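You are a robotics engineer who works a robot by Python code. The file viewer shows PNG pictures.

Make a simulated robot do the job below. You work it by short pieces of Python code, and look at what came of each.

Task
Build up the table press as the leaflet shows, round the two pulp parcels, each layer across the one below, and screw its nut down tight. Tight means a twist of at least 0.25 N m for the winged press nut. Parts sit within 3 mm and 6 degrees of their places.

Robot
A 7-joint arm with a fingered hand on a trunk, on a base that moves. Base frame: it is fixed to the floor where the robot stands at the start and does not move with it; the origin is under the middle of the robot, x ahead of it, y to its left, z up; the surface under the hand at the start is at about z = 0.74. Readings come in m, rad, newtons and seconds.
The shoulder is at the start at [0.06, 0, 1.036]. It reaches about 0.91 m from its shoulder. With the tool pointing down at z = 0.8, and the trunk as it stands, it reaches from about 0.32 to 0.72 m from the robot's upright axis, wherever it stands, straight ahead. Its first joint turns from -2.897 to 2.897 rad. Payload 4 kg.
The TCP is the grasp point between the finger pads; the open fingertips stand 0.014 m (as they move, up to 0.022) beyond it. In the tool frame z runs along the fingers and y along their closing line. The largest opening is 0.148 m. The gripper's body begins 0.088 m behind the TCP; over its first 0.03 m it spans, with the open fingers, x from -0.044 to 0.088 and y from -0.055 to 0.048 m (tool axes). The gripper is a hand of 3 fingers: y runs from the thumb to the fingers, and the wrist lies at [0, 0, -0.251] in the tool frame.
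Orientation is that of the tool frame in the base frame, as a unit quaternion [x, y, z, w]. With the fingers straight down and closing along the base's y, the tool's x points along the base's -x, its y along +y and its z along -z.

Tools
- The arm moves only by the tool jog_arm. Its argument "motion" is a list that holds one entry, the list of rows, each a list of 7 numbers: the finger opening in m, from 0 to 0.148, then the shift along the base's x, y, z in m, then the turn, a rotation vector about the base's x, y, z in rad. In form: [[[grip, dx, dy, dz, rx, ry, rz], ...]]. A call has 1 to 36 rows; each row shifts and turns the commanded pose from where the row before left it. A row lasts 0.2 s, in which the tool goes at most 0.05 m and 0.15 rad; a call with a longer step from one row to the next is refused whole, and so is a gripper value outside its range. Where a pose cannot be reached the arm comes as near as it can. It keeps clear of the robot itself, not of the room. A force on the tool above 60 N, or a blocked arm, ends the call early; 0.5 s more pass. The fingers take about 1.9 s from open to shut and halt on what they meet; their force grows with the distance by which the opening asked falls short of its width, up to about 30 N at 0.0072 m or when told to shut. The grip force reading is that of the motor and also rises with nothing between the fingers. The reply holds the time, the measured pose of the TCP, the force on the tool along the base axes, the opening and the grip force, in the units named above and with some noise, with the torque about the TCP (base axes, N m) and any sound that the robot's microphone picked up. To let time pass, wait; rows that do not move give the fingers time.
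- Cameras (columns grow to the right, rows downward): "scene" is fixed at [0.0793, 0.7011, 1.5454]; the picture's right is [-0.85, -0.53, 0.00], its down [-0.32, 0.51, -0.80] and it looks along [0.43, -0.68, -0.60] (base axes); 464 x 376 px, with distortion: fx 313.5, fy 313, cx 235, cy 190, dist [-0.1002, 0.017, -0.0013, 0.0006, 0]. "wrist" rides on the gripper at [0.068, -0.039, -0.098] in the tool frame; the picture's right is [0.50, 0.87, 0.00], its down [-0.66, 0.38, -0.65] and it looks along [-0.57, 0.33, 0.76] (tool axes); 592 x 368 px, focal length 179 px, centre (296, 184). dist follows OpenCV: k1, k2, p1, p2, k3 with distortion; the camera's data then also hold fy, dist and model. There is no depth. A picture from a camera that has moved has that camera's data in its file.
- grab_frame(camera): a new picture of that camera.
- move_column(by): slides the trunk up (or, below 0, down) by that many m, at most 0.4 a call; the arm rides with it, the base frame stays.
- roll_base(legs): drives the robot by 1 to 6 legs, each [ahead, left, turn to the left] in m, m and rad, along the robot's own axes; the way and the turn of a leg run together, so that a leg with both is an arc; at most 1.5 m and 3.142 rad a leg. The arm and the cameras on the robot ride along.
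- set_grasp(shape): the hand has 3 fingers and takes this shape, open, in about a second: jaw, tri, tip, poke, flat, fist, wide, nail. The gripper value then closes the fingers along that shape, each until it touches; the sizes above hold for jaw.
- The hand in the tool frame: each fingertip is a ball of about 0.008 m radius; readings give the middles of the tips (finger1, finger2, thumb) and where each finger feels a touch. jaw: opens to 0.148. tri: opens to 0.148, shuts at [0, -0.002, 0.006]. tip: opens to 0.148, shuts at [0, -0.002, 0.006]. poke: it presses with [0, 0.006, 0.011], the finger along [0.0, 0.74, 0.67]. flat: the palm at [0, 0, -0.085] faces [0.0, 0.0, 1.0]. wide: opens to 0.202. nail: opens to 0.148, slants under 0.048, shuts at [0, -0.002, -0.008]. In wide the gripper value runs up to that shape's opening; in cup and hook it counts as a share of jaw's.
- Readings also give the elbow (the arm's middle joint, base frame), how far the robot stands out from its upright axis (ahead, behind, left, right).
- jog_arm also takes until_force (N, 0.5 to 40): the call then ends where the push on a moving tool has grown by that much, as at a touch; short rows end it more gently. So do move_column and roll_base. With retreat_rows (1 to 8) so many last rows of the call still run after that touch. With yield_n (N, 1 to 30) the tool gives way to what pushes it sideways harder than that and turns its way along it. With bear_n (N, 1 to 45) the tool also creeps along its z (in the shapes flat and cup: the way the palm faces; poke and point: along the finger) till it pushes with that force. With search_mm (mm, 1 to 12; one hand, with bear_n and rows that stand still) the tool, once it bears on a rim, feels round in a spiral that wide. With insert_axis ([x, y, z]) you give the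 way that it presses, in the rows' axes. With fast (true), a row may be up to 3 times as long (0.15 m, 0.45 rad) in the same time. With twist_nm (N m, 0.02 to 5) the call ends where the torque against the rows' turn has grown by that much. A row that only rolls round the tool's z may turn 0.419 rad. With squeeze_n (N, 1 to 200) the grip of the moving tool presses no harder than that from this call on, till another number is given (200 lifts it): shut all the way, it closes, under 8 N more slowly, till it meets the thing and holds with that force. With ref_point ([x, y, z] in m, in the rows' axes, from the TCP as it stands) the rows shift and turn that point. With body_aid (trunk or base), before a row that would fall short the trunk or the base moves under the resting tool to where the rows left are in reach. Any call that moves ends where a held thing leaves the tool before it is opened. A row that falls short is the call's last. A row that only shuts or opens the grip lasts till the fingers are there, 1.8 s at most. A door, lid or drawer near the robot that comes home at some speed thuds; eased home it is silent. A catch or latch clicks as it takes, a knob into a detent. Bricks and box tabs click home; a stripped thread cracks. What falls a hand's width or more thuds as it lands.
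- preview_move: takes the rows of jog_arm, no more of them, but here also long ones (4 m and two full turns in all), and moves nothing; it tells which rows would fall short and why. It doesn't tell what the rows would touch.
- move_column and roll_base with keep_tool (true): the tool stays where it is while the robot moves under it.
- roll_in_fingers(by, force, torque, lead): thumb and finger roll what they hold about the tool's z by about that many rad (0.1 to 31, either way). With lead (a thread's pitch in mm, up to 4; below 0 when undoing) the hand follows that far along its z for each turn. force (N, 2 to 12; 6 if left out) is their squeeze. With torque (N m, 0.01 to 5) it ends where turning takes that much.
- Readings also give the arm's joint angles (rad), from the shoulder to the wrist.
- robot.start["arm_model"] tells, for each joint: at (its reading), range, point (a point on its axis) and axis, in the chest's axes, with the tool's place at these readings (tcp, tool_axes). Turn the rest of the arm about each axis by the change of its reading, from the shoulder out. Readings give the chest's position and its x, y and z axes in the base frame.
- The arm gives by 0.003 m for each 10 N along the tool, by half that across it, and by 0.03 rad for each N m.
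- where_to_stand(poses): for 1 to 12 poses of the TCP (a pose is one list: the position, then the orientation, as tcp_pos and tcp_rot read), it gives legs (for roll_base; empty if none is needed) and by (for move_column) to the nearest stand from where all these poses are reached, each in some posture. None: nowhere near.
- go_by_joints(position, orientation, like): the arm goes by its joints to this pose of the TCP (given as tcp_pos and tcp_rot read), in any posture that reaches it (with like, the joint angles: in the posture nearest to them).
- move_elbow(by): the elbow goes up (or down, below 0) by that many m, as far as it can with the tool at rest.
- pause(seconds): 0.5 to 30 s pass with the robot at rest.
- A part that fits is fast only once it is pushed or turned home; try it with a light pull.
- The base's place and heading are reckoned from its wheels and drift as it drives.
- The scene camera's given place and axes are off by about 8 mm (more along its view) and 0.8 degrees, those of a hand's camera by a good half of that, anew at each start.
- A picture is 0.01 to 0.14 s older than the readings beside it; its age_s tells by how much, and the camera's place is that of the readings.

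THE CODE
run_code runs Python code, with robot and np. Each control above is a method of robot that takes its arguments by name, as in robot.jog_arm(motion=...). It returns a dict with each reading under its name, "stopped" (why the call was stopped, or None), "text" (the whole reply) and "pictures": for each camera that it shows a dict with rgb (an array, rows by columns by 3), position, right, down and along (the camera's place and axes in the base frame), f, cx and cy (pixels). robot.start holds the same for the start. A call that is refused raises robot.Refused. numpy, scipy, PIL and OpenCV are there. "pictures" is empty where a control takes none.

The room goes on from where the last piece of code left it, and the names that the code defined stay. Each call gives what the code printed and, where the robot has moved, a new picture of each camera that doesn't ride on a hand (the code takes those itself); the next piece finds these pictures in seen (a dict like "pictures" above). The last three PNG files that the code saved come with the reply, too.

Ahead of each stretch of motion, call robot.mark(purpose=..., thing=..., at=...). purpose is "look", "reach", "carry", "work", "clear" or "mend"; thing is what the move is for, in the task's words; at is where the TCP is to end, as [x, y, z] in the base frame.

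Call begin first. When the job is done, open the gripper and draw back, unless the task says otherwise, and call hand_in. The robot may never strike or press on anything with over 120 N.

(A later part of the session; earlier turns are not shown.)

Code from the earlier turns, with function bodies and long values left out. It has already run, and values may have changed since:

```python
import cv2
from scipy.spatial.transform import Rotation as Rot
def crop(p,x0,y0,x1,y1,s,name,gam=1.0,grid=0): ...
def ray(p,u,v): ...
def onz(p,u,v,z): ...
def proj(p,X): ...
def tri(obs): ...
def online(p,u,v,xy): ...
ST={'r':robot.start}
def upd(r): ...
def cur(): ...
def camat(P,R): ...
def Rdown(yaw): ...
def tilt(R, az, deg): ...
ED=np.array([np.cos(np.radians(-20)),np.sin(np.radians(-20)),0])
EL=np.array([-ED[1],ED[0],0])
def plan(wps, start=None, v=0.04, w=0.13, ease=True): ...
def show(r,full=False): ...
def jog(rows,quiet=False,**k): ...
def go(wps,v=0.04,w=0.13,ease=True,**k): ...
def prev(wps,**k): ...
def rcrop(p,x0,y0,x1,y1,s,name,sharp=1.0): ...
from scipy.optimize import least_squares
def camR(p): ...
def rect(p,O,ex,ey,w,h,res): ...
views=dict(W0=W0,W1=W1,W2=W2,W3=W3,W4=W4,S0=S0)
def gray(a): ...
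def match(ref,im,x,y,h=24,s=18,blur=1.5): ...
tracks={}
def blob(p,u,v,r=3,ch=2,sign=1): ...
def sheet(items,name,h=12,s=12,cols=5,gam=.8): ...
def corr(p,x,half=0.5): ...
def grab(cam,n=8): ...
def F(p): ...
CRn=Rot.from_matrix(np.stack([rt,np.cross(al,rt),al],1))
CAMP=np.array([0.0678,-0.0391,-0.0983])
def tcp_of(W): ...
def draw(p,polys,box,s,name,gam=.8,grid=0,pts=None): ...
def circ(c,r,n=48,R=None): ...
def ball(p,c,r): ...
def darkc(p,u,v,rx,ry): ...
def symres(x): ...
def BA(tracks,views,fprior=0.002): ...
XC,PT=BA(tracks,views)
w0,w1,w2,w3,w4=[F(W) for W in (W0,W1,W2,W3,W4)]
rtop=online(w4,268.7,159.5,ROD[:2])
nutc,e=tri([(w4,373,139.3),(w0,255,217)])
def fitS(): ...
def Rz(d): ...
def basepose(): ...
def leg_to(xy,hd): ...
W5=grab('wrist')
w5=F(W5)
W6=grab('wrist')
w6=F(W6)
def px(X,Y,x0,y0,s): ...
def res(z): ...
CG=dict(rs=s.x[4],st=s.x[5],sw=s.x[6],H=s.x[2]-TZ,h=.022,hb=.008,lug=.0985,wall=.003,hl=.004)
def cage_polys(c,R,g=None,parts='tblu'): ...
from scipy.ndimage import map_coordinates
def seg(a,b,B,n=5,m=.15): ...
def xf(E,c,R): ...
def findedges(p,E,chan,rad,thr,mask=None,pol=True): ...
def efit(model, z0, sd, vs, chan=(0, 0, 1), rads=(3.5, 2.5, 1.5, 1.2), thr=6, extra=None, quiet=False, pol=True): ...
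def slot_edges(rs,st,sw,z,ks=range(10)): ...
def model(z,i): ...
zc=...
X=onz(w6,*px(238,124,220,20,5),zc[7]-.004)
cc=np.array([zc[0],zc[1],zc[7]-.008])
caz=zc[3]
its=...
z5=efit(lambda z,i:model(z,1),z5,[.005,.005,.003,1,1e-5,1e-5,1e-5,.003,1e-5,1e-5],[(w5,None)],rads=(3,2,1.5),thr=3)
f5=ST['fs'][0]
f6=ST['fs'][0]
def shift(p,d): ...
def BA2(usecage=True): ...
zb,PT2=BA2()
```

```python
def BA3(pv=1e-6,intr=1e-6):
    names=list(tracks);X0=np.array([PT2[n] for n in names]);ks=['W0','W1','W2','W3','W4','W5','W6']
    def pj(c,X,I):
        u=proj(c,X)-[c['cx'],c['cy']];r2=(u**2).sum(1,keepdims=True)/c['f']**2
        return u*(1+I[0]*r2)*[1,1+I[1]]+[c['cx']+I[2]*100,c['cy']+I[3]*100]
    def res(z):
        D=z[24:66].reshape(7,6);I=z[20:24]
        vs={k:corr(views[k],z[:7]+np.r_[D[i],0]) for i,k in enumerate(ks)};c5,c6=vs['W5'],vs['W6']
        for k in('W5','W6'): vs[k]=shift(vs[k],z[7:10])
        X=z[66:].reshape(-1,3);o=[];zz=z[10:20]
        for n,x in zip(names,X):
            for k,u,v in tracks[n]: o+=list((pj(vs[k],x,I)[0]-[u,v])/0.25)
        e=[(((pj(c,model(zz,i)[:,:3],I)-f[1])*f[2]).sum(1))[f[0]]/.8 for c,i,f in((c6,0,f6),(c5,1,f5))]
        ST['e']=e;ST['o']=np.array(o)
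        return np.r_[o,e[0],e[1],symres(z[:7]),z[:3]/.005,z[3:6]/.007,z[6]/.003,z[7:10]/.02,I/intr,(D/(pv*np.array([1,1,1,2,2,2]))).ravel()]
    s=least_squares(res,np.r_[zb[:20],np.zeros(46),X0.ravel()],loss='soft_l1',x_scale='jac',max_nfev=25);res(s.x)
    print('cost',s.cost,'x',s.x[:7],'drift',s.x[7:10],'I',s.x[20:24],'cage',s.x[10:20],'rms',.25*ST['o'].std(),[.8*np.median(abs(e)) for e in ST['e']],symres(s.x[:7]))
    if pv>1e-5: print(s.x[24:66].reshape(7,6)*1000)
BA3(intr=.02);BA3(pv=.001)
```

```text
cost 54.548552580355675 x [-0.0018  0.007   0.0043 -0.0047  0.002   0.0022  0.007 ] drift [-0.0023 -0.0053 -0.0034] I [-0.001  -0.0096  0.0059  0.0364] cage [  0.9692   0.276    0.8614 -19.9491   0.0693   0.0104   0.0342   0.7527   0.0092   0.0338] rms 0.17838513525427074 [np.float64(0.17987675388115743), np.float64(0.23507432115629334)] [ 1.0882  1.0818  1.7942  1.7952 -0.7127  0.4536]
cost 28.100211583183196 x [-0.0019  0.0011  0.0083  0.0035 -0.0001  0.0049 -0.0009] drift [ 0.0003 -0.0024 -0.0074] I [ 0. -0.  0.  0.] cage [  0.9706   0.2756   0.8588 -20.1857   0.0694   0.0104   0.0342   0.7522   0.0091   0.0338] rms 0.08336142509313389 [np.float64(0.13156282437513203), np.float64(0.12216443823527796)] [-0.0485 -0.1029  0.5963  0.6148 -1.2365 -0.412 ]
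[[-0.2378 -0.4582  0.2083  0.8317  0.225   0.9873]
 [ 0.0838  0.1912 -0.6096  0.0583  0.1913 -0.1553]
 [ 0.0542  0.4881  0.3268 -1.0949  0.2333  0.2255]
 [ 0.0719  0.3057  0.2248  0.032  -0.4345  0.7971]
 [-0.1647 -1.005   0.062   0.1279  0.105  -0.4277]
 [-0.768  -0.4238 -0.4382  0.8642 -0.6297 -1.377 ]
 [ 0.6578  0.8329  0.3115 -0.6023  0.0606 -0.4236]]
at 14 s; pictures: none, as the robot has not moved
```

```python
XC=np.array([-0.0018,0.0025,0.0078,0.005,-0.0005,0.005,0])
def toolcam():
    M=CRn.as_matrix();return corr(dict(position=CAMP.copy(),right=M[:,0],down=M[:,1],along=M[:,2],f=178.6,cx=296.,cy=184.),XC)
tc=toolcam();print(tc['position'])
def onfinger(u,v,az,w):
    a=np.radians(az);er=np.array([np.cos(a),np.sin(a),0]);et=np.array([-er[1],er[0],0]);d=ray(tc,u,v)
    t=(w-tc['position']@et)/(d@et);X=tc['position']+t*d;return np.array([X@er,X[2]])
for n,uv,az,w in [('open distal',(447.4,110.2),30,-.009),('open mid',(471.5,162),30,-.011),('open base',(465,335),30,0),('.05 distal',(355.5,145.3),30,-.009),('.05 mid',(416.5,167.3),30,-.011),('.05 base',(455,335),30,0),('thumb distal',(235.5,149.6),-90,.009),('thumb mid',(159,164.5),-90,.012)]:
    print(n,onfinger(*uv,az,w))
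t6=dict(tc);t6['rgb']=W6['rgb']
draw(t6,[ball(t6,np.array(t),.008) for t in W6['r']['fingertips']],(200,110,420,240),6,'a.png')
```

```text
[ 0.0608 -0.0372 -0.094 ]
open distal [ 0.0761 -0.0181]
open mid [ 0.0642 -0.0501]
open base [ 0.0407 -0.086 ]
.05 distal [ 0.0383 -0.0129]
.05 mid [ 0.0521 -0.0442]
.05 base [ 0.0389 -0.0859]
thumb distal [ 0.0404 -0.0184]
thumb mid [ 0.0583 -0.0476]
at 14 s; pictures: a.png
```

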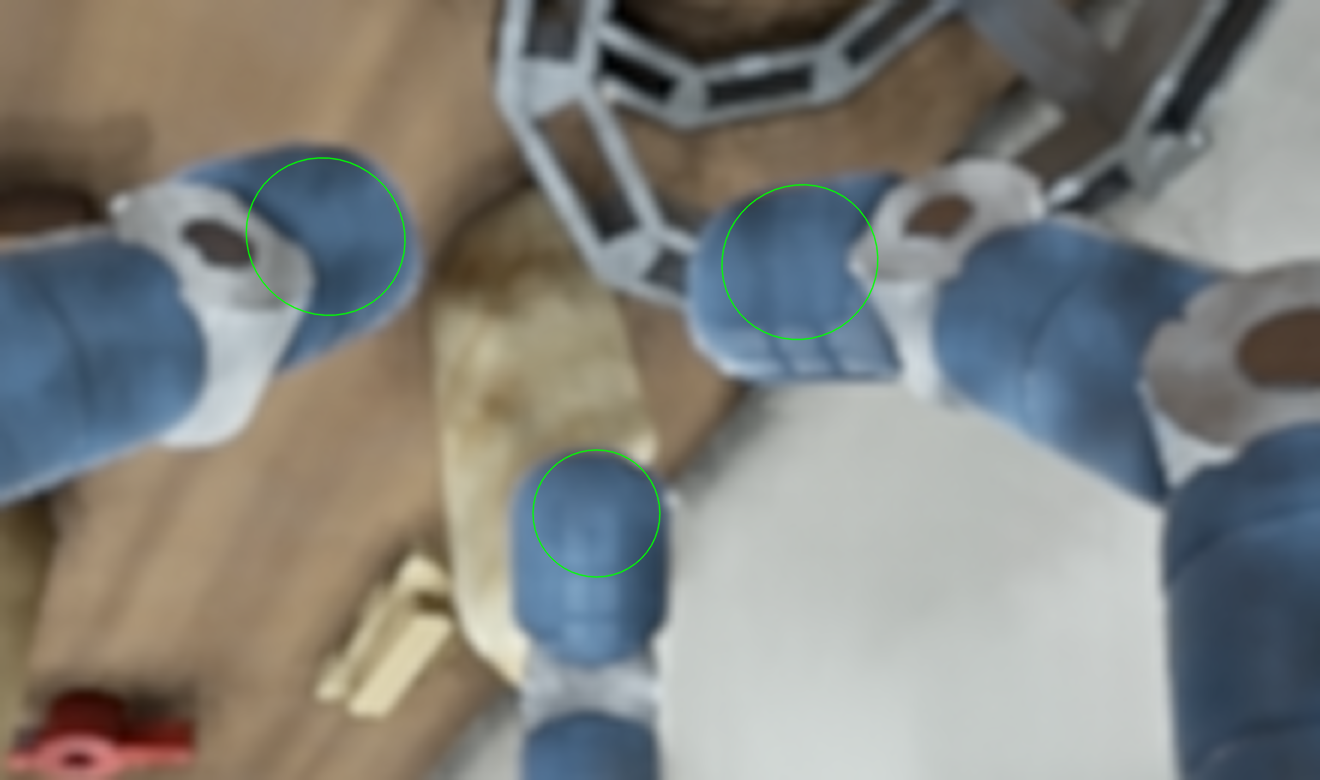

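```python
def tcp(W=None):
    W=W or robot.grab_frame(camera='wrist')['pictures']['wrist'];return tcp_of(W)
def cur():
    return tcp()
def cage_fit(vs,z0,kts,kbs,sd=(.004,.004,.004,2),**k):
    def model(z,i):
        return xf(np.vstack([slot_edges(CG['rs'],CG['st'],CG['sw'],CG['H'],kts[i])]+([slot_edges(CG['rs'],.0091,CG['sw'],CG['hb'],kbs[i])] if kbs[i] else [])),z[:3],Rz(z[3]))
    return efit(model,z0,sd,vs,**k)
CG.update(rs=.0693,st=.0104,sw=.0341,H=.1147)
w5,w6=F(W5),F(W6)
zc=cage_fit([(w6,None)],[.97,.276,.745,-20.2],[[0,1,2,3,4,5,6]],[[0,1,3,4,7,8,9]])
cc=zc[:3];caz=zc[3];ca=Rz(caz).apply([1,0,0]);Rg=tilt(Rdown(caz-90),caz,10)
Pg=cc-ca*0.056+[0,0,CG['H']-0.009]
robot.mark(purpose="reach",thing="hoop cage",at=Pg.tolist())
r=go([(Pg+[0,0,.032],Rg,0.07)],v=.03);print(r['fingertips'])
W7=grab('wrist');w7=F(W7);P,R=tcp_of(W7);print(P)
zc7=cage_fit([(w7,None)],zc,[[0,1,2,3]],[[2,3,4,5,6,7]])
draw(w7,cage_polys(zc7[:3],Rz(zc7[3])),(150,0,592,368),3,'a.png',gam=.7)
```

```text
fit [  0.9697   0.2761   0.745  -20.2237] 
  sd [0.0001 0.0001 0.0002 0.0526] n [243] med 0.18
t 15.7 P [0.9177 0.2937 0.8823] F [0.1, -0.4, 0.7] M [0.0, 0.0, 0.0] gap 0.0688 gf 0.0 stop None
    joints allow a turn about the tool's z of: [3.142, -3.142]
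[[0.0373, 0.0206, 0.0063], [-0.0371, 0.0207, 0.006], [0.0002, -0.0428, 0.006]]
[0.9187 0.2932 0.8838]
fit [  0.9705   0.2748   0.7462 -20.0774] 
  sd [0.0001 0.0001 0.0001 0.0801] n [133] med 0.29
at 16 s; pictures: scene, a.png
```

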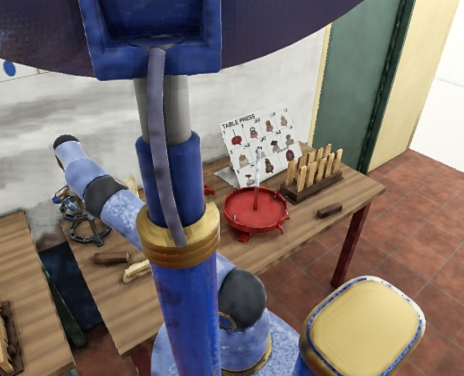

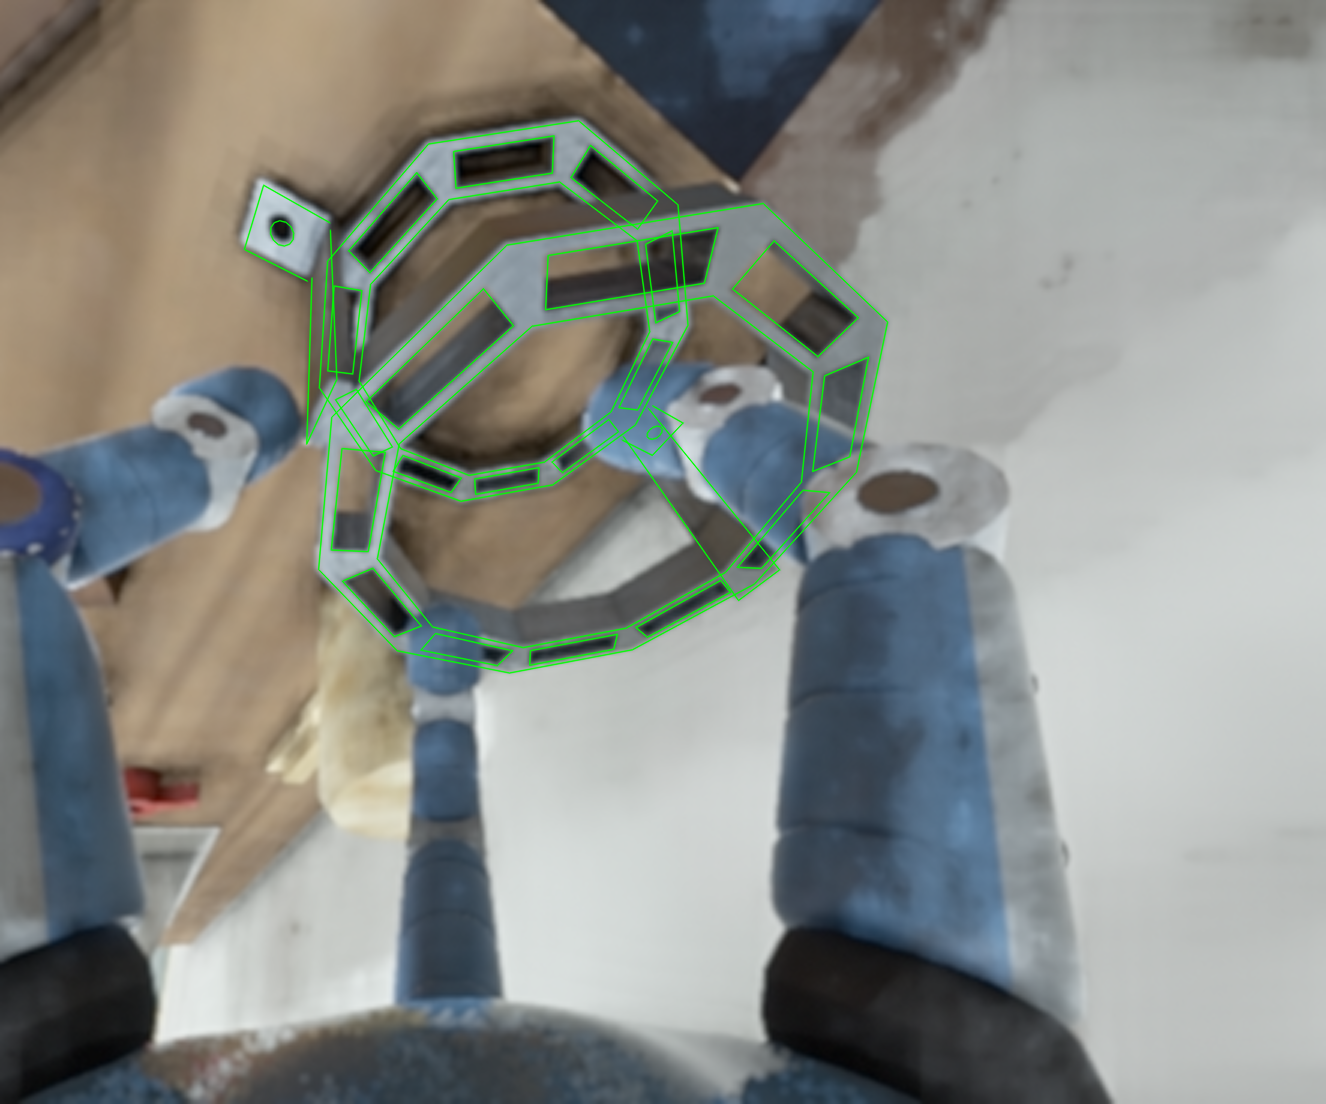

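```python
cc=zc7[:3];caz=zc7[3];ca=Rz(caz).apply([1,0,0]);Rg=tilt(Rdown(caz-90),caz,10)
Pg=cc-ca*0.0535+[0,0,CG['H']-0.0075]
robot.mark(purpose="reach",thing="hoop cage",at=(Pg-ca*.008).tolist())
r=go([(Pg,Rg,None)],v=.012,until_force=4)
if not r['stopped']:
    d=-ca*.004
    r=jog([[.06,*d,0,0,0],[.05,*d,0,0,0],[.036,0,0,0,0,0,0],[.036,0,0,0,0,0,0]]);print(r['fingertips'])
W8=grab('wrist');w8=F(W8);P,R=tcp_of(W8);print(P)
zc8=cage_fit([(w8,None)],zc7,[[0,1,2,3]],[[2,3,4,5,6,7]])
draw(w8,cage_polys(zc8[:3],Rz(zc8[3])),(150,0,592,368),3,'a.png',gam=.7)
```

```text
t 17.5 P [0.9184 0.2917 0.8536] F [0.9, 0.7, 0.7] M [-0.07, -0.02, 0.05] gap 0.0688 gf 0.1 stop None
    touch: [-, [-0.0496, 0.0215, -0.0039], -]
    joints allow a turn about the tool's z of: [3.142, -3.142]
t 19.1 P [0.911  0.2934 0.8532] F [-1.7, 1.2, 2.1] M [0.05, 0.15, -0.02] gap 0.0348 gf 7.7 stop None
    mean force: [-1.46, -0.02, 0.59]
    touch: [[0.0071, 0.0059, -0.0025], [-0.0061, 0.006, -0.0024], [0.0, -0.0209, 0.0063]]
    joints allow a turn about the tool's z of: [3.142, -3.142]
[[0.0054, 0.0091, -0.0026], [-0.007, 0.0102, -0.0015], [-0.0003, -0.0262, 0.0049]]
[0.9113 0.2934 0.8535]
fit [  0.9732   0.2708   0.7464 -21.2905] 
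  sd [0.0002 0.0001 0.0001 0.0911] n [117] med 0.28
at 19 s; pictures: scene, a.png
```

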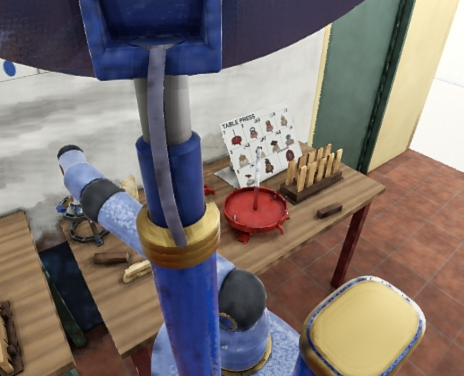

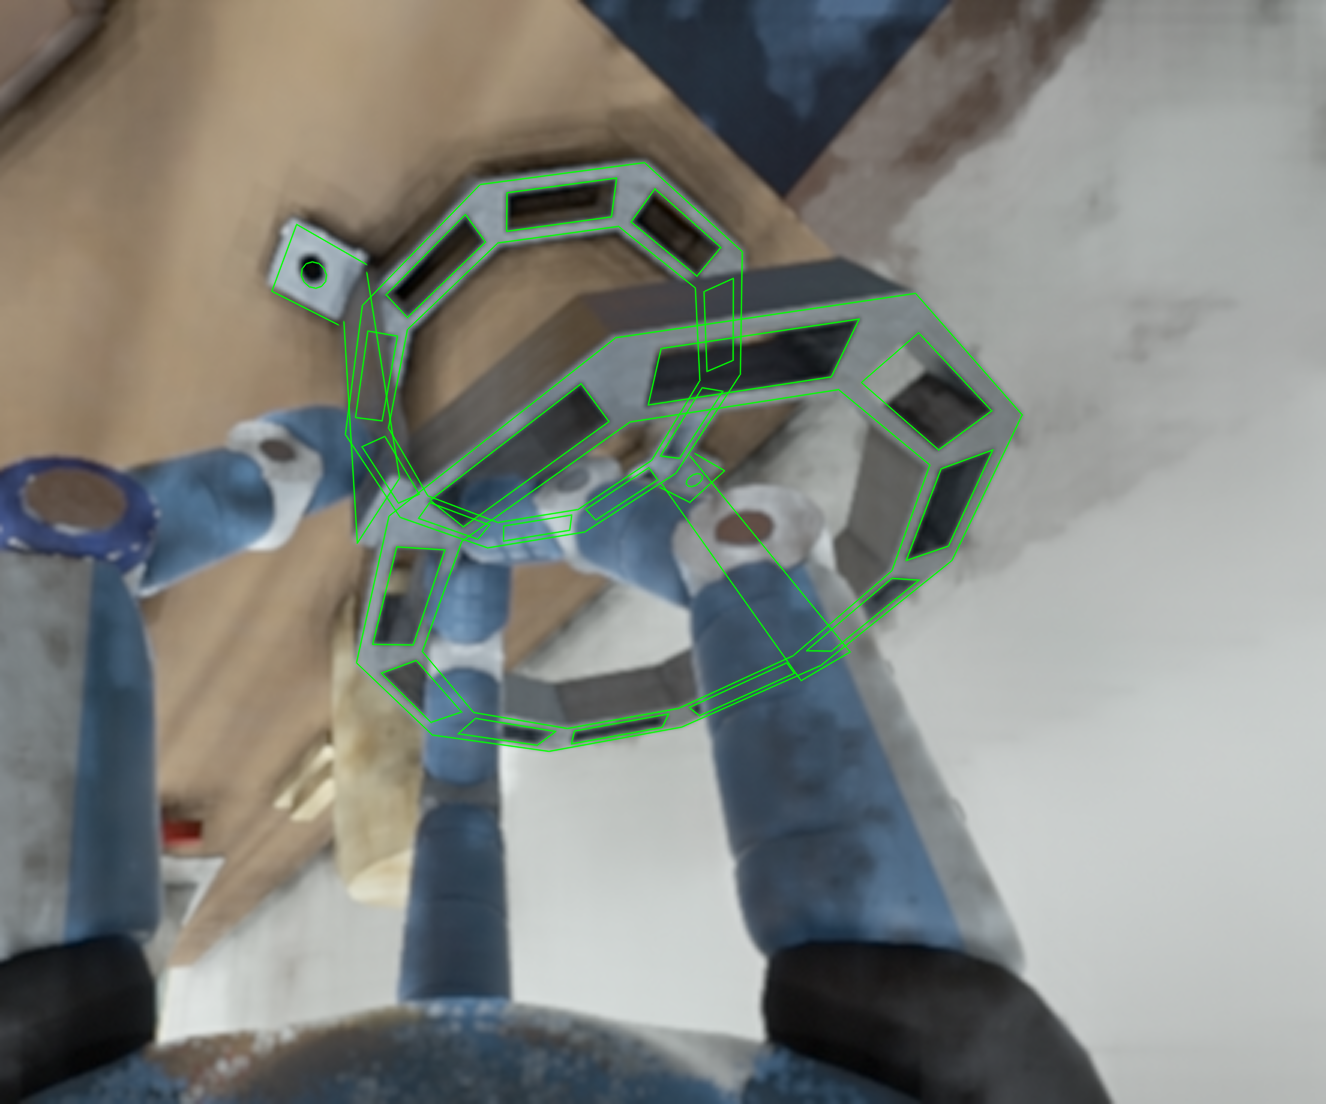

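```python
robot.mark(purpose="reach",thing="hoop cage",at=(P-[0,0,.007]).tolist())
r=jog([[.044,0,0,0,0,0,0],[.044,0,0,-.0035,0,0,0],[.044,0,0,-.0035,0,0,0],[.026,0,0,0,0,0,0],[.026,0,0,0,0,0,0],[.026,0,0,0,0,0,0]]);print(r['fingertips'])
W8=grab('wrist');w8=F(W8);P,R=tcp_of(W8);print(P)
def cage_fit6(p,c,Rc,kt,kb,sd=(.003,.003,.003,.03,.03,.03),mask=None,**k):
    E=np.vstack([slot_edges(CG['rs'],CG['st'],CG['sw'],CG['H'],kt),slot_edges(CG['rs'],.0091,CG['sw'],CG['hb'],kb)])
    z=efit(lambda z,i:xf(E,z[:3],Rot.from_rotvec(z[3:])*Rc),[*c,0,0,0],sd,[(p,mask)],**k)
    Rn=Rot.from_rotvec(z[3:])*Rc;print('cage at',z[:3],'euler',Rn.as_euler('xyz',degrees=True));return z[:3],Rn
c8,R8=cage_fit6(w8,zc8[:3],Rz(zc8[3]),[1,2,3,4,5,6,7,8],[2,3,4],rads=(6,5,3,2,1.5))
draw(w8,cage_polys(c8,R8),(150,0,592,368),3,'a.png',gam=.7)
```

```text
t 21.7 P [0.9107 0.295  0.845 ] F [-1.0, 1.2, 0.1] M [0.12, 0.31, 0.0] gap 0.0332 gf 29.7 stop None
    mean force: [1.02, 0.1, 3.19]
    touch: [[0.0243, 0.0116, -0.0129], [-0.0261, 0.0122, -0.0137], [-0.0003, -0.022, 0.0052]]
    joints allow a turn about the tool's z of: [3.142, -3.142]
[[0.0049, 0.0079, -0.0015], [-0.0065, 0.0093, -0.0003], [-0.0003, -0.0262, 0.0049]]
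[0.9112 0.2953 0.8453]
fit [ 0.9724  0.2717  0.746  -0.0001 -0.0008 -0.0017] 
  sd [0.0001 0.0001 0.0001 0.0009 0.0009 0.0012] n [175] med 0.25
cage at [0.9724 0.2717 0.746 ] euler [  0.0117  -0.0434 -21.3862]
at 22 s; pictures: scene, a.png
```

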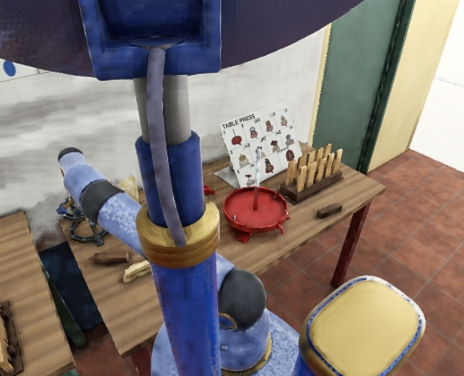

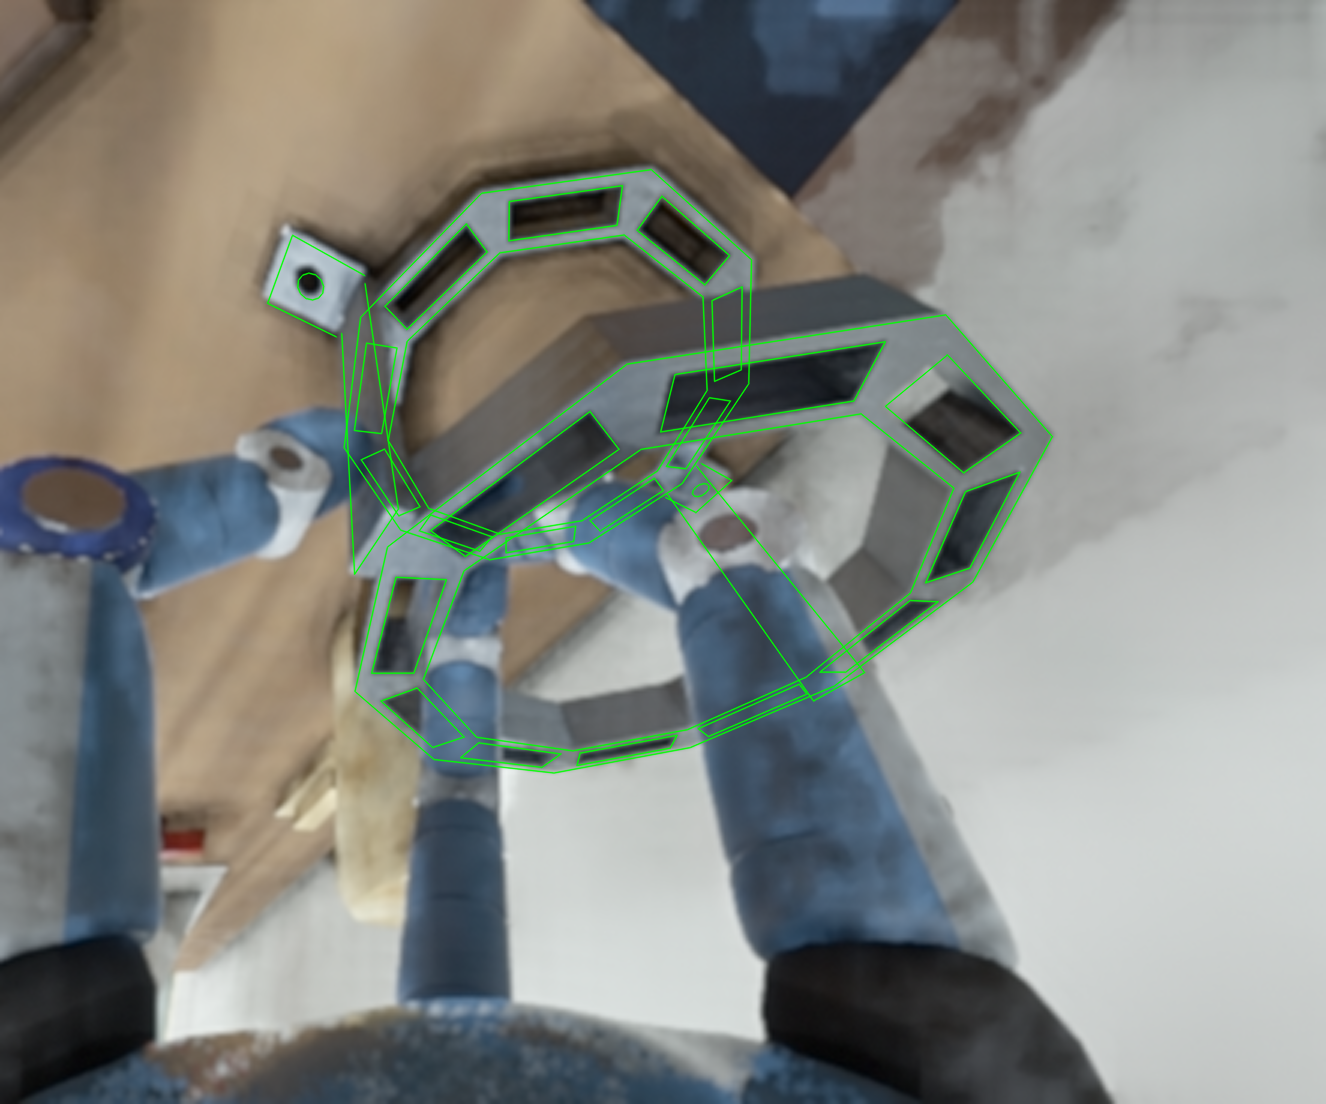

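```python
Pc,Rc_=tcp();CIN=(Rc_.inv().apply(c8-Pc),Rc_.inv()*R8)
robot.mark(purpose="carry",thing="hoop cage",at=(Pc+[0,0,.16]-ca*.04).tolist())
r=jog([[.026,0,0,.004,0,0,0],[.026,0,0,.008,0,0,0],[.026,0,0,.014,0,0,0],[.026,0,0,.014,0,0,0],[.026,0,0,.008,0,0,0]])
W9=grab('wrist');w9=F(W9);P,R=tcp_of(W9);print(P)
c9,R9=cage_fit6(w9,P+R.apply(CIN[0]),R*CIN[1],[1,2,3,4,5,6,7,8],[2,3,4],rads=(6,5,3,2,1.5))
draw(w9,cage_polys(c9,R9),(150,0,592,368),3,'a.png',gam=.7)
```

```text
t 23.3 P [0.9107 0.2945 0.8934] F [0.3, -0.2, -3.3] M [0.09, 0.23, -0.01] gap 0.0321 gf 24.7 stop None
    touch: [[0.0255, 0.0115, -0.0122], [-0.0266, 0.012, -0.0122], [-0.0002, -0.0204, 0.0055]]
    joints allow a turn about the tool's z of: [3.142, -3.142]
[0.9113 0.2931 0.8943]
fit [ 0.9731  0.2689  0.7944 -0.0009  0.0011 -0.0038] 
  sd [0.0001 0.0001 0.0001 0.0009 0.0009 0.0013] n [159] med 0.23
cage at [0.9731 0.2689 0.7944] euler [  0.0006  -0.2062 -21.6315]
at 23 s; pictures: scene, a.png
```

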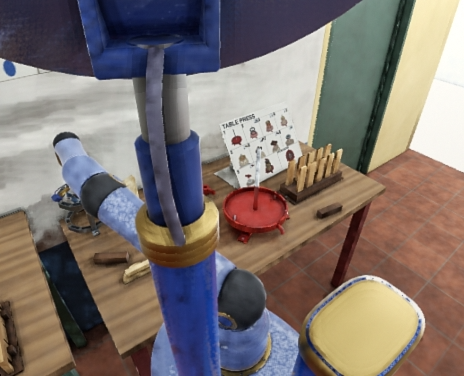

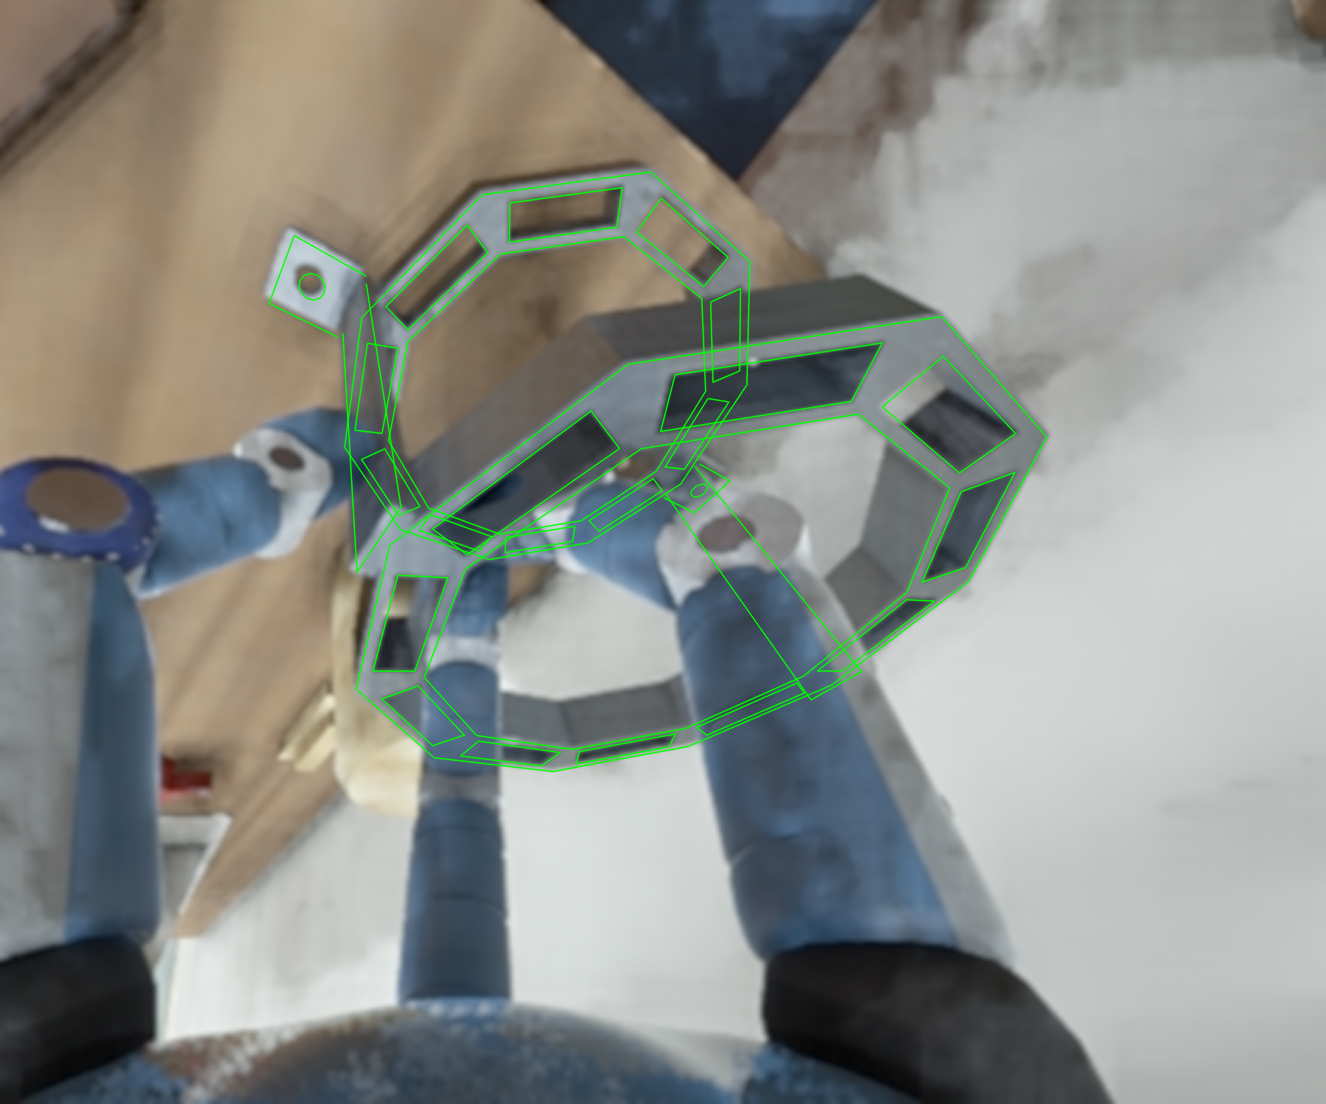

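```python
CIN=(R.inv().apply(c9-P),R.inv()*R9)
def tool_for(c,Rc,IN):
    R=Rc*IN[1].inv();return np.array(c)-R.apply(IN[0]),R
bp,bh=basepose();print(bp@ED[:2],bp@EL[:2])
stand=0.035*ED-0.12*EL
ROD=np.array([.482,-.116,0]);PAZ=69.2
ct=ROD-stand+[*bp,0]+[0,0,1.095]
Pt,Rt=tool_for(ct,Rz(PAZ),CIN)
wp=[(P+[0,0,.07]-ED*.03,R,None),(Pt,Rt,None)]
prev(wp)
robot.mark(purpose="carry",thing="hoop cage",at=tool_for(ROD+[0,0,1.095],Rz(PAZ),CIN)[0].tolist())
r=go(wp,v=.035,w=.12);print(r['joint angles'],r['stands out'],r['trunk travel left (down, up)'])
assert not r['stopped'] and abs(r['tcp_pos'][2]-Pt[2])<.005
r=upd(robot.roll_base(legs=[leg_to(stand,np.radians(-20))]));show(r,True)
W10=grab('wrist');w10=F(W10);P,R=tcp_of(W10)
c10,R10=cage_fit6(w10,P+R.apply(CIN[0]),R*CIN[1],[1,2,3,4,5,6,7,8],[2,3,4],rads=(4,3,2,1.5))
draw(w10,[[PT2['pinA']],[PT2['pinB']],[rtop],[PT2['rs']],[PT2['fs']]],(0,0,592,368),2.5,'a.png',grid=20)
```

```text
0.03701919343798516 0.46404675337427054
every row is in reach
fingertips at the last pose, as now bent (base frame): [[0.659, 0.381, 1.196], [0.67, 0.379, 1.196], [0.653, 0.349, 1.185]]
t 27.6 P [0.6603 0.3695 1.196 ] F [-0.5, 0.8, -3.9] M [-0.26, 0.09, 0.01] gap 0.0321 gf 25.2 stop None
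    touch: [[0.0251, 0.0116, -0.012], [-0.0267, 0.0124, -0.012], [-0.0001, -0.0208, 0.006]]
    joints allow a turn about the tool's z of: [4.887, -1.571]
[-0.73, 0.185, -0.667, 1.279, 0.281, 1.691, -1.475] [0.511, 0.299, 0.31, 0.3] [-0.471, 0.119]
t 31.4 P [ 0.4633 -0.1783  1.196 ] F [0.8, -0.9, -4.6] M [-0.27, 0.1, 0.02] gap 0.0321 gf 25.6 stop None
    clock: 31.4
    tcp_pos: [0.4633, -0.1783, 1.196]
    tcp_rot: [0.166, 0.982, 0.087, 0.016]
    force: [0.8, -0.9, -4.6]
    moment: [-0.27, 0.1, 0.02]
    finger_gap: 0.0321
    grasp_force: 25.6
    shape: jaw
    fingertips: [[0.0043, 0.0073, 0.0], [-0.0065, 0.0093, -0.0003], [-0.0003, -0.0262, 0.0049]]
    touch: [[0.0249, 0.0107, -0.0124], [-0.0256, 0.0123, -0.012], [0.0003, -0.0215, 0.006]]
    joint angles: [-0.719, 0.192, -0.667, 1.272, 0.297, 1.7, -1.484]
    elbow: [0.1439, -0.1386, 1.3591]
    trunk travel left (down, up): [-0.47, 0.12]
    robot x, y, heading: [-0.0066, -0.1344, -0.348]
    stands out: [0.512, 0.299, 0.31, 0.296]
    chest position: [-0.0068, -0.131, 1.0352]
    chest axes: [[0.9394, -0.3428, -0.0004], [0.3428, 0.9394, -0.0004], [0.0005, 0.0002, 1.0]]
fit [ 0.4861 -0.1157  1.097   0.0062 -0.0038  0.0051] 
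  sd [0.0002 0.0002 0.0001 0.0009 0.0011 0.0013] n [166] med 0.25
cage at [ 0.4861 -0.1157  1.097 ] euler [-0.1185 -0.8624 69.9388]
at 31 s; pictures: scene, a.png
```

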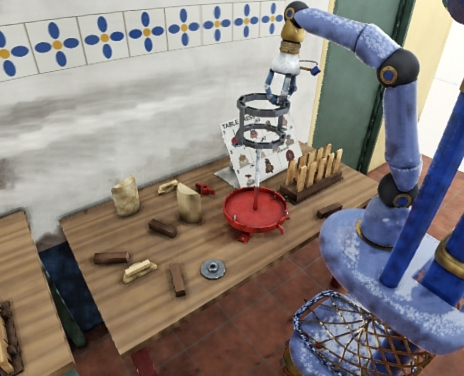

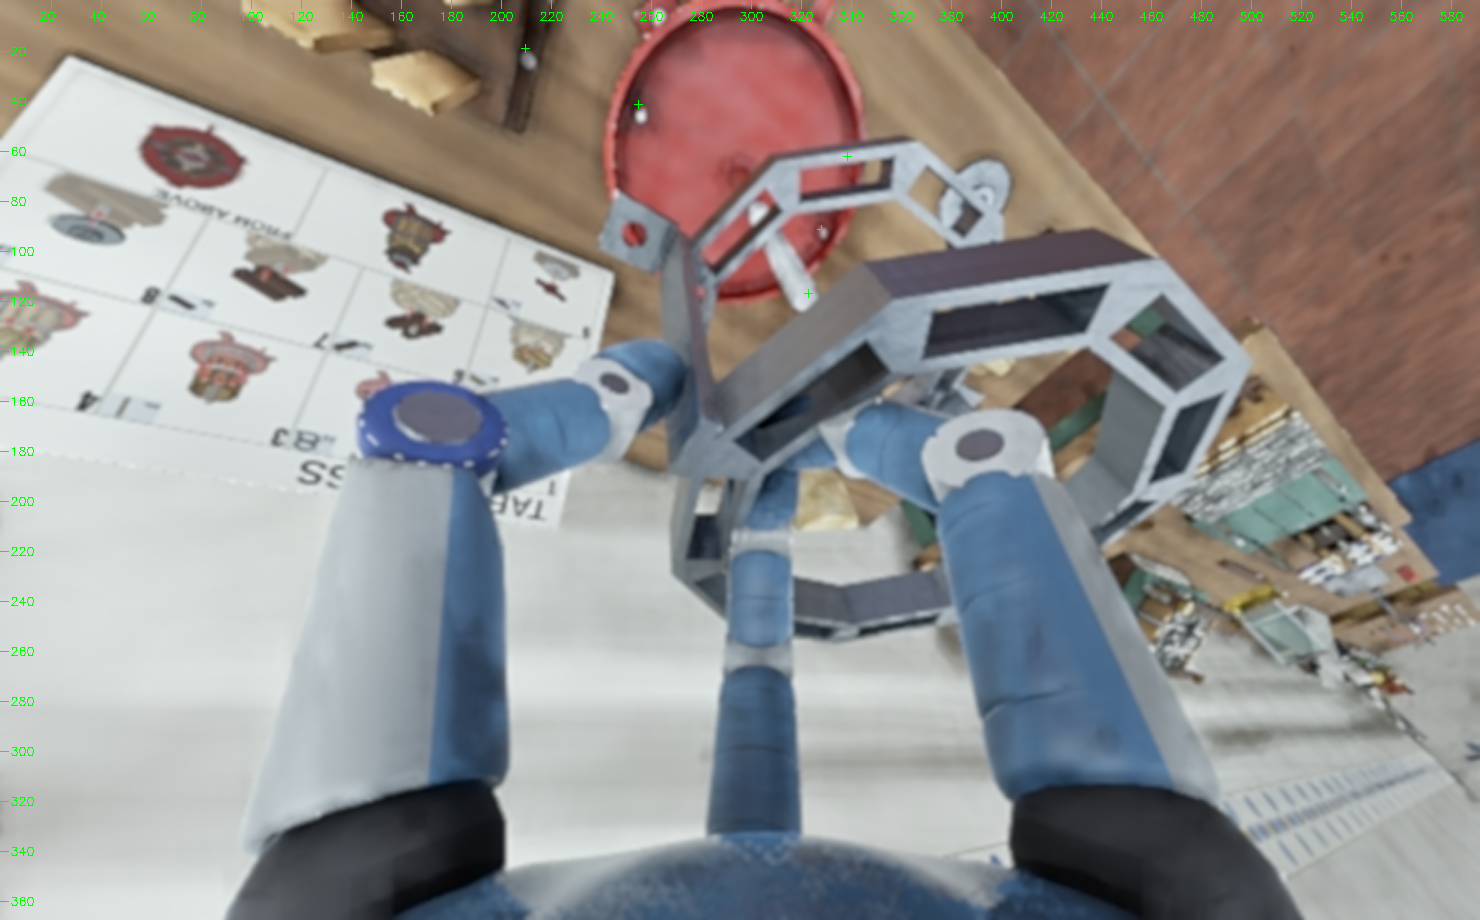

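```python
a10=blob(w10,255.8,45.8);b10=blob(w10,328.7,92.7)
A=onz(w10,*a10,.811);B=onz(w10,*b10,.811);print(A,B,np.linalg.norm(A-B),(A+B)/2,np.degrees(np.arctan2(*(B-A)[1::-1])),online(w10,322,119,((A+B)/2)[:2]))
ROD=(A+B)/2*[1,1,0];PAZ=np.degrees(np.arctan2(*(B-A)[1::-1]))
def inhand(W,IN,**k):
    w=F(W);P,R=tcp_of(W);c,Rc=cage_fit6(w,P+R.apply(IN[0]),R*IN[1],[1,2,3,4,5,6,7,8],[2,3,4],quiet=True,**k);return (R.inv().apply(c-P),R.inv()*Rc),c,Rc
P,R=tcp_of(W10);CIN=(R.inv().apply(c10-P),R.inv()*R10)
Pt,Rt=tool_for(ROD+[0,0,.94],Rz(PAZ),CIN)
robot.mark(purpose="carry",thing="hoop cage",at=tool_for(ROD+[0,0,.792],Rz(PAZ),CIN)[0].tolist())
r=go([(Pt,Rt,None)],v=.03)
W11=grab('wrist');w11=F(W11);CIN,c11,R11=inhand(W11,CIN)
draw(w11,[[A],[B]],(150,0,500,250),4,'a.png',grid=10)
```

```text
[ 0.4544 -0.2057  0.811 ] [ 0.5202 -0.0195  0.811 ] 0.19745264928684417 [ 0.4873 -0.1126  0.811 ] 70.54704206002472 [ 0.4885 -0.1139  1.0495]
t 34.0 P [ 0.4644 -0.1721  1.0398] F [-0.5, -1.2, -4.9] M [-0.27, 0.09, 0.0] gap 0.0321 gf 24.7 stop None
    touch: [[0.0245, 0.0109, -0.0118], [-0.0259, 0.0122, -0.0124], [-0.0003, -0.0206, 0.0066]]
    joints allow a turn about the tool's z of: [5.236, -1.396]
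cage at [ 0.4858 -0.1106  0.939 ] euler [-0.4156 -0.1097 70.4136]
at 34 s; pictures: scene, a.png
```

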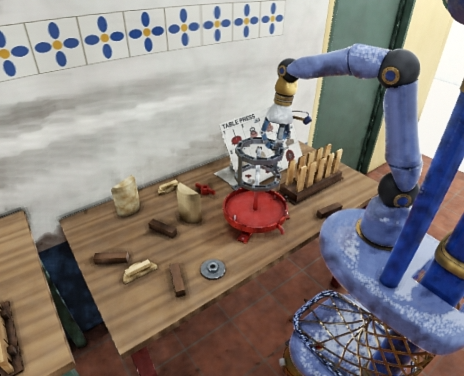

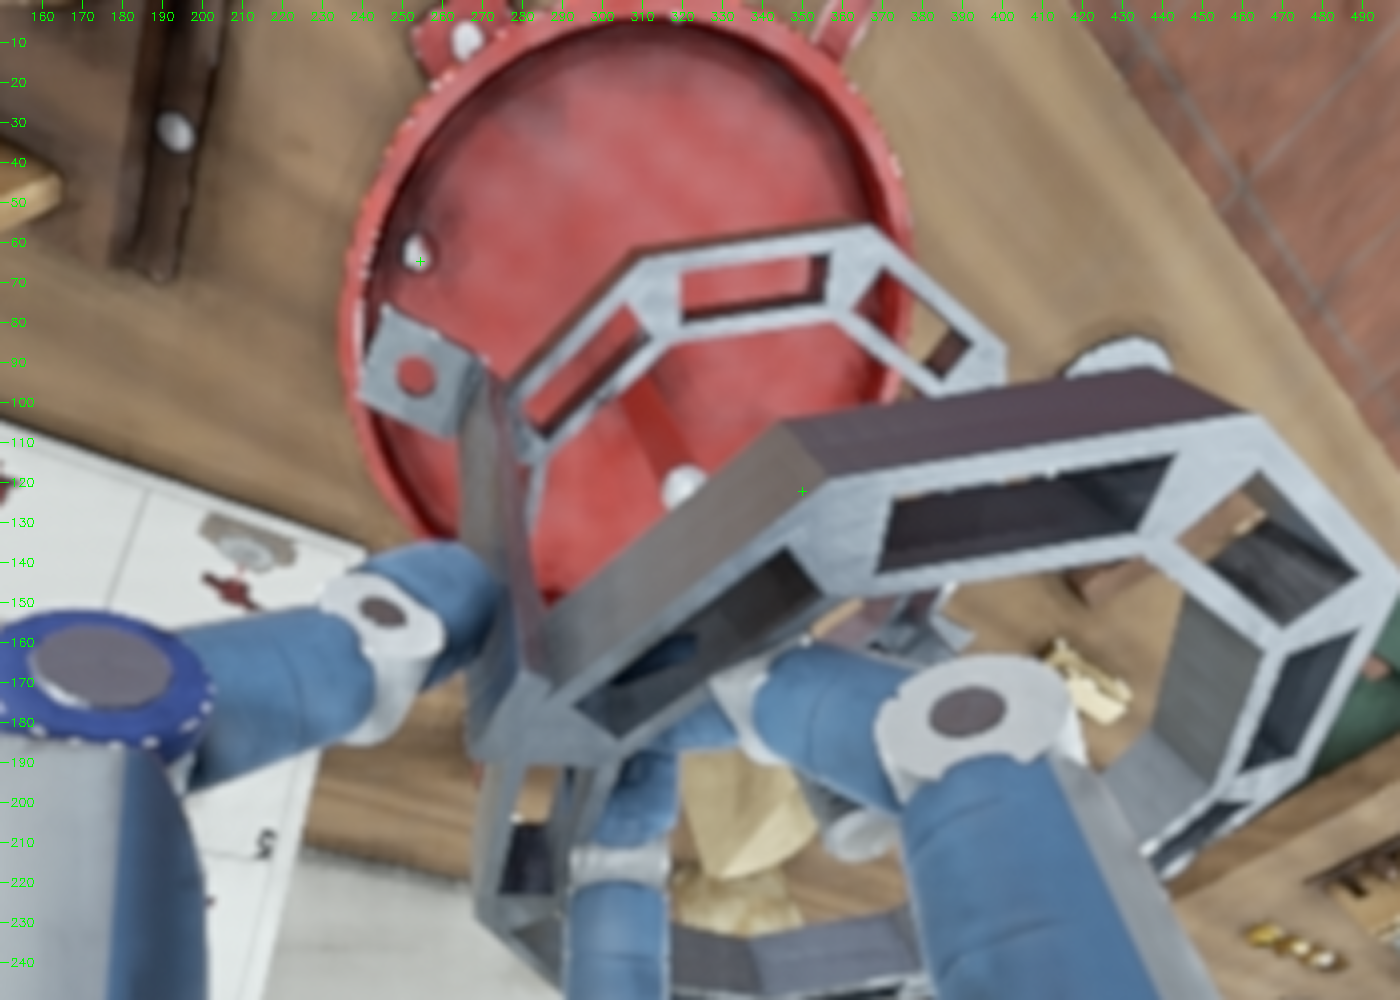

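```python
Pt,Rt=tool_for(ROD+[0,0,.845],Rz(PAZ),CIN)
r=go([(Pt,Rt,None)],v=.03)
W12=grab('wrist');w12=F(W12);CIN,c12,R12=inhand(W12,CIN)
def ring_edges(r,z,sgn,a0=0,a1=360,n=40):
    t=np.radians(np.linspace(a0,a1,n,endpoint=False));u=np.stack([np.cos(t),np.sin(t),0*t],1)
    return np.concatenate([u*r+[0,0,z],np.stack([-u[:,1],u[:,0],0*t],1),u*sgn],1)
def rod_edges(p,xy,r,z0,z1,n=10):
    d=np.array([*xy,0])-p['position'];d[2]=0;D=np.linalg.norm(d);d/=D;s=np.array([-d[1],d[0],0])
    return np.vstack([seg([*xy,z0]+sg*s*r-d*r*r/D,[*xy,z1]+sg*s*r-d*r*r/D,-sg*s,n,0) for sg in(1,-1)])
draw(w12,[[A],[B],circ(ROD+[0,0,.812],.121),circ(ROD+[0,0,.812],.115),circ(ROD+[0,0,.792],.007)]+cage_polys(c12,R12,parts='l'),(150,0,500,250),4,'a.png',grid=10)
S1=grab('scene');s1=F(S1);crop(s1,215,150,300,240,10,'b.png',grid=5,gam=.7)
```

```text
t 35.5 P [ 0.4667 -0.1746  0.9447] F [-0.1, -0.8, -4.8] M [-0.22, 0.04, 0.0] gap 0.0321 gf 24.8 stop None
    touch: [[0.0249, 0.0115, -0.0122], [-0.0259, 0.0126, -0.012], [0.0, -0.021, 0.0062]]
    joints allow a turn about the tool's z of: [5.236, -1.396]
cage at [ 0.4877 -0.1128  0.8459] euler [ 0.3067 -0.0548 70.4646]
at 35 s; pictures: scene, a.png, b.png
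```

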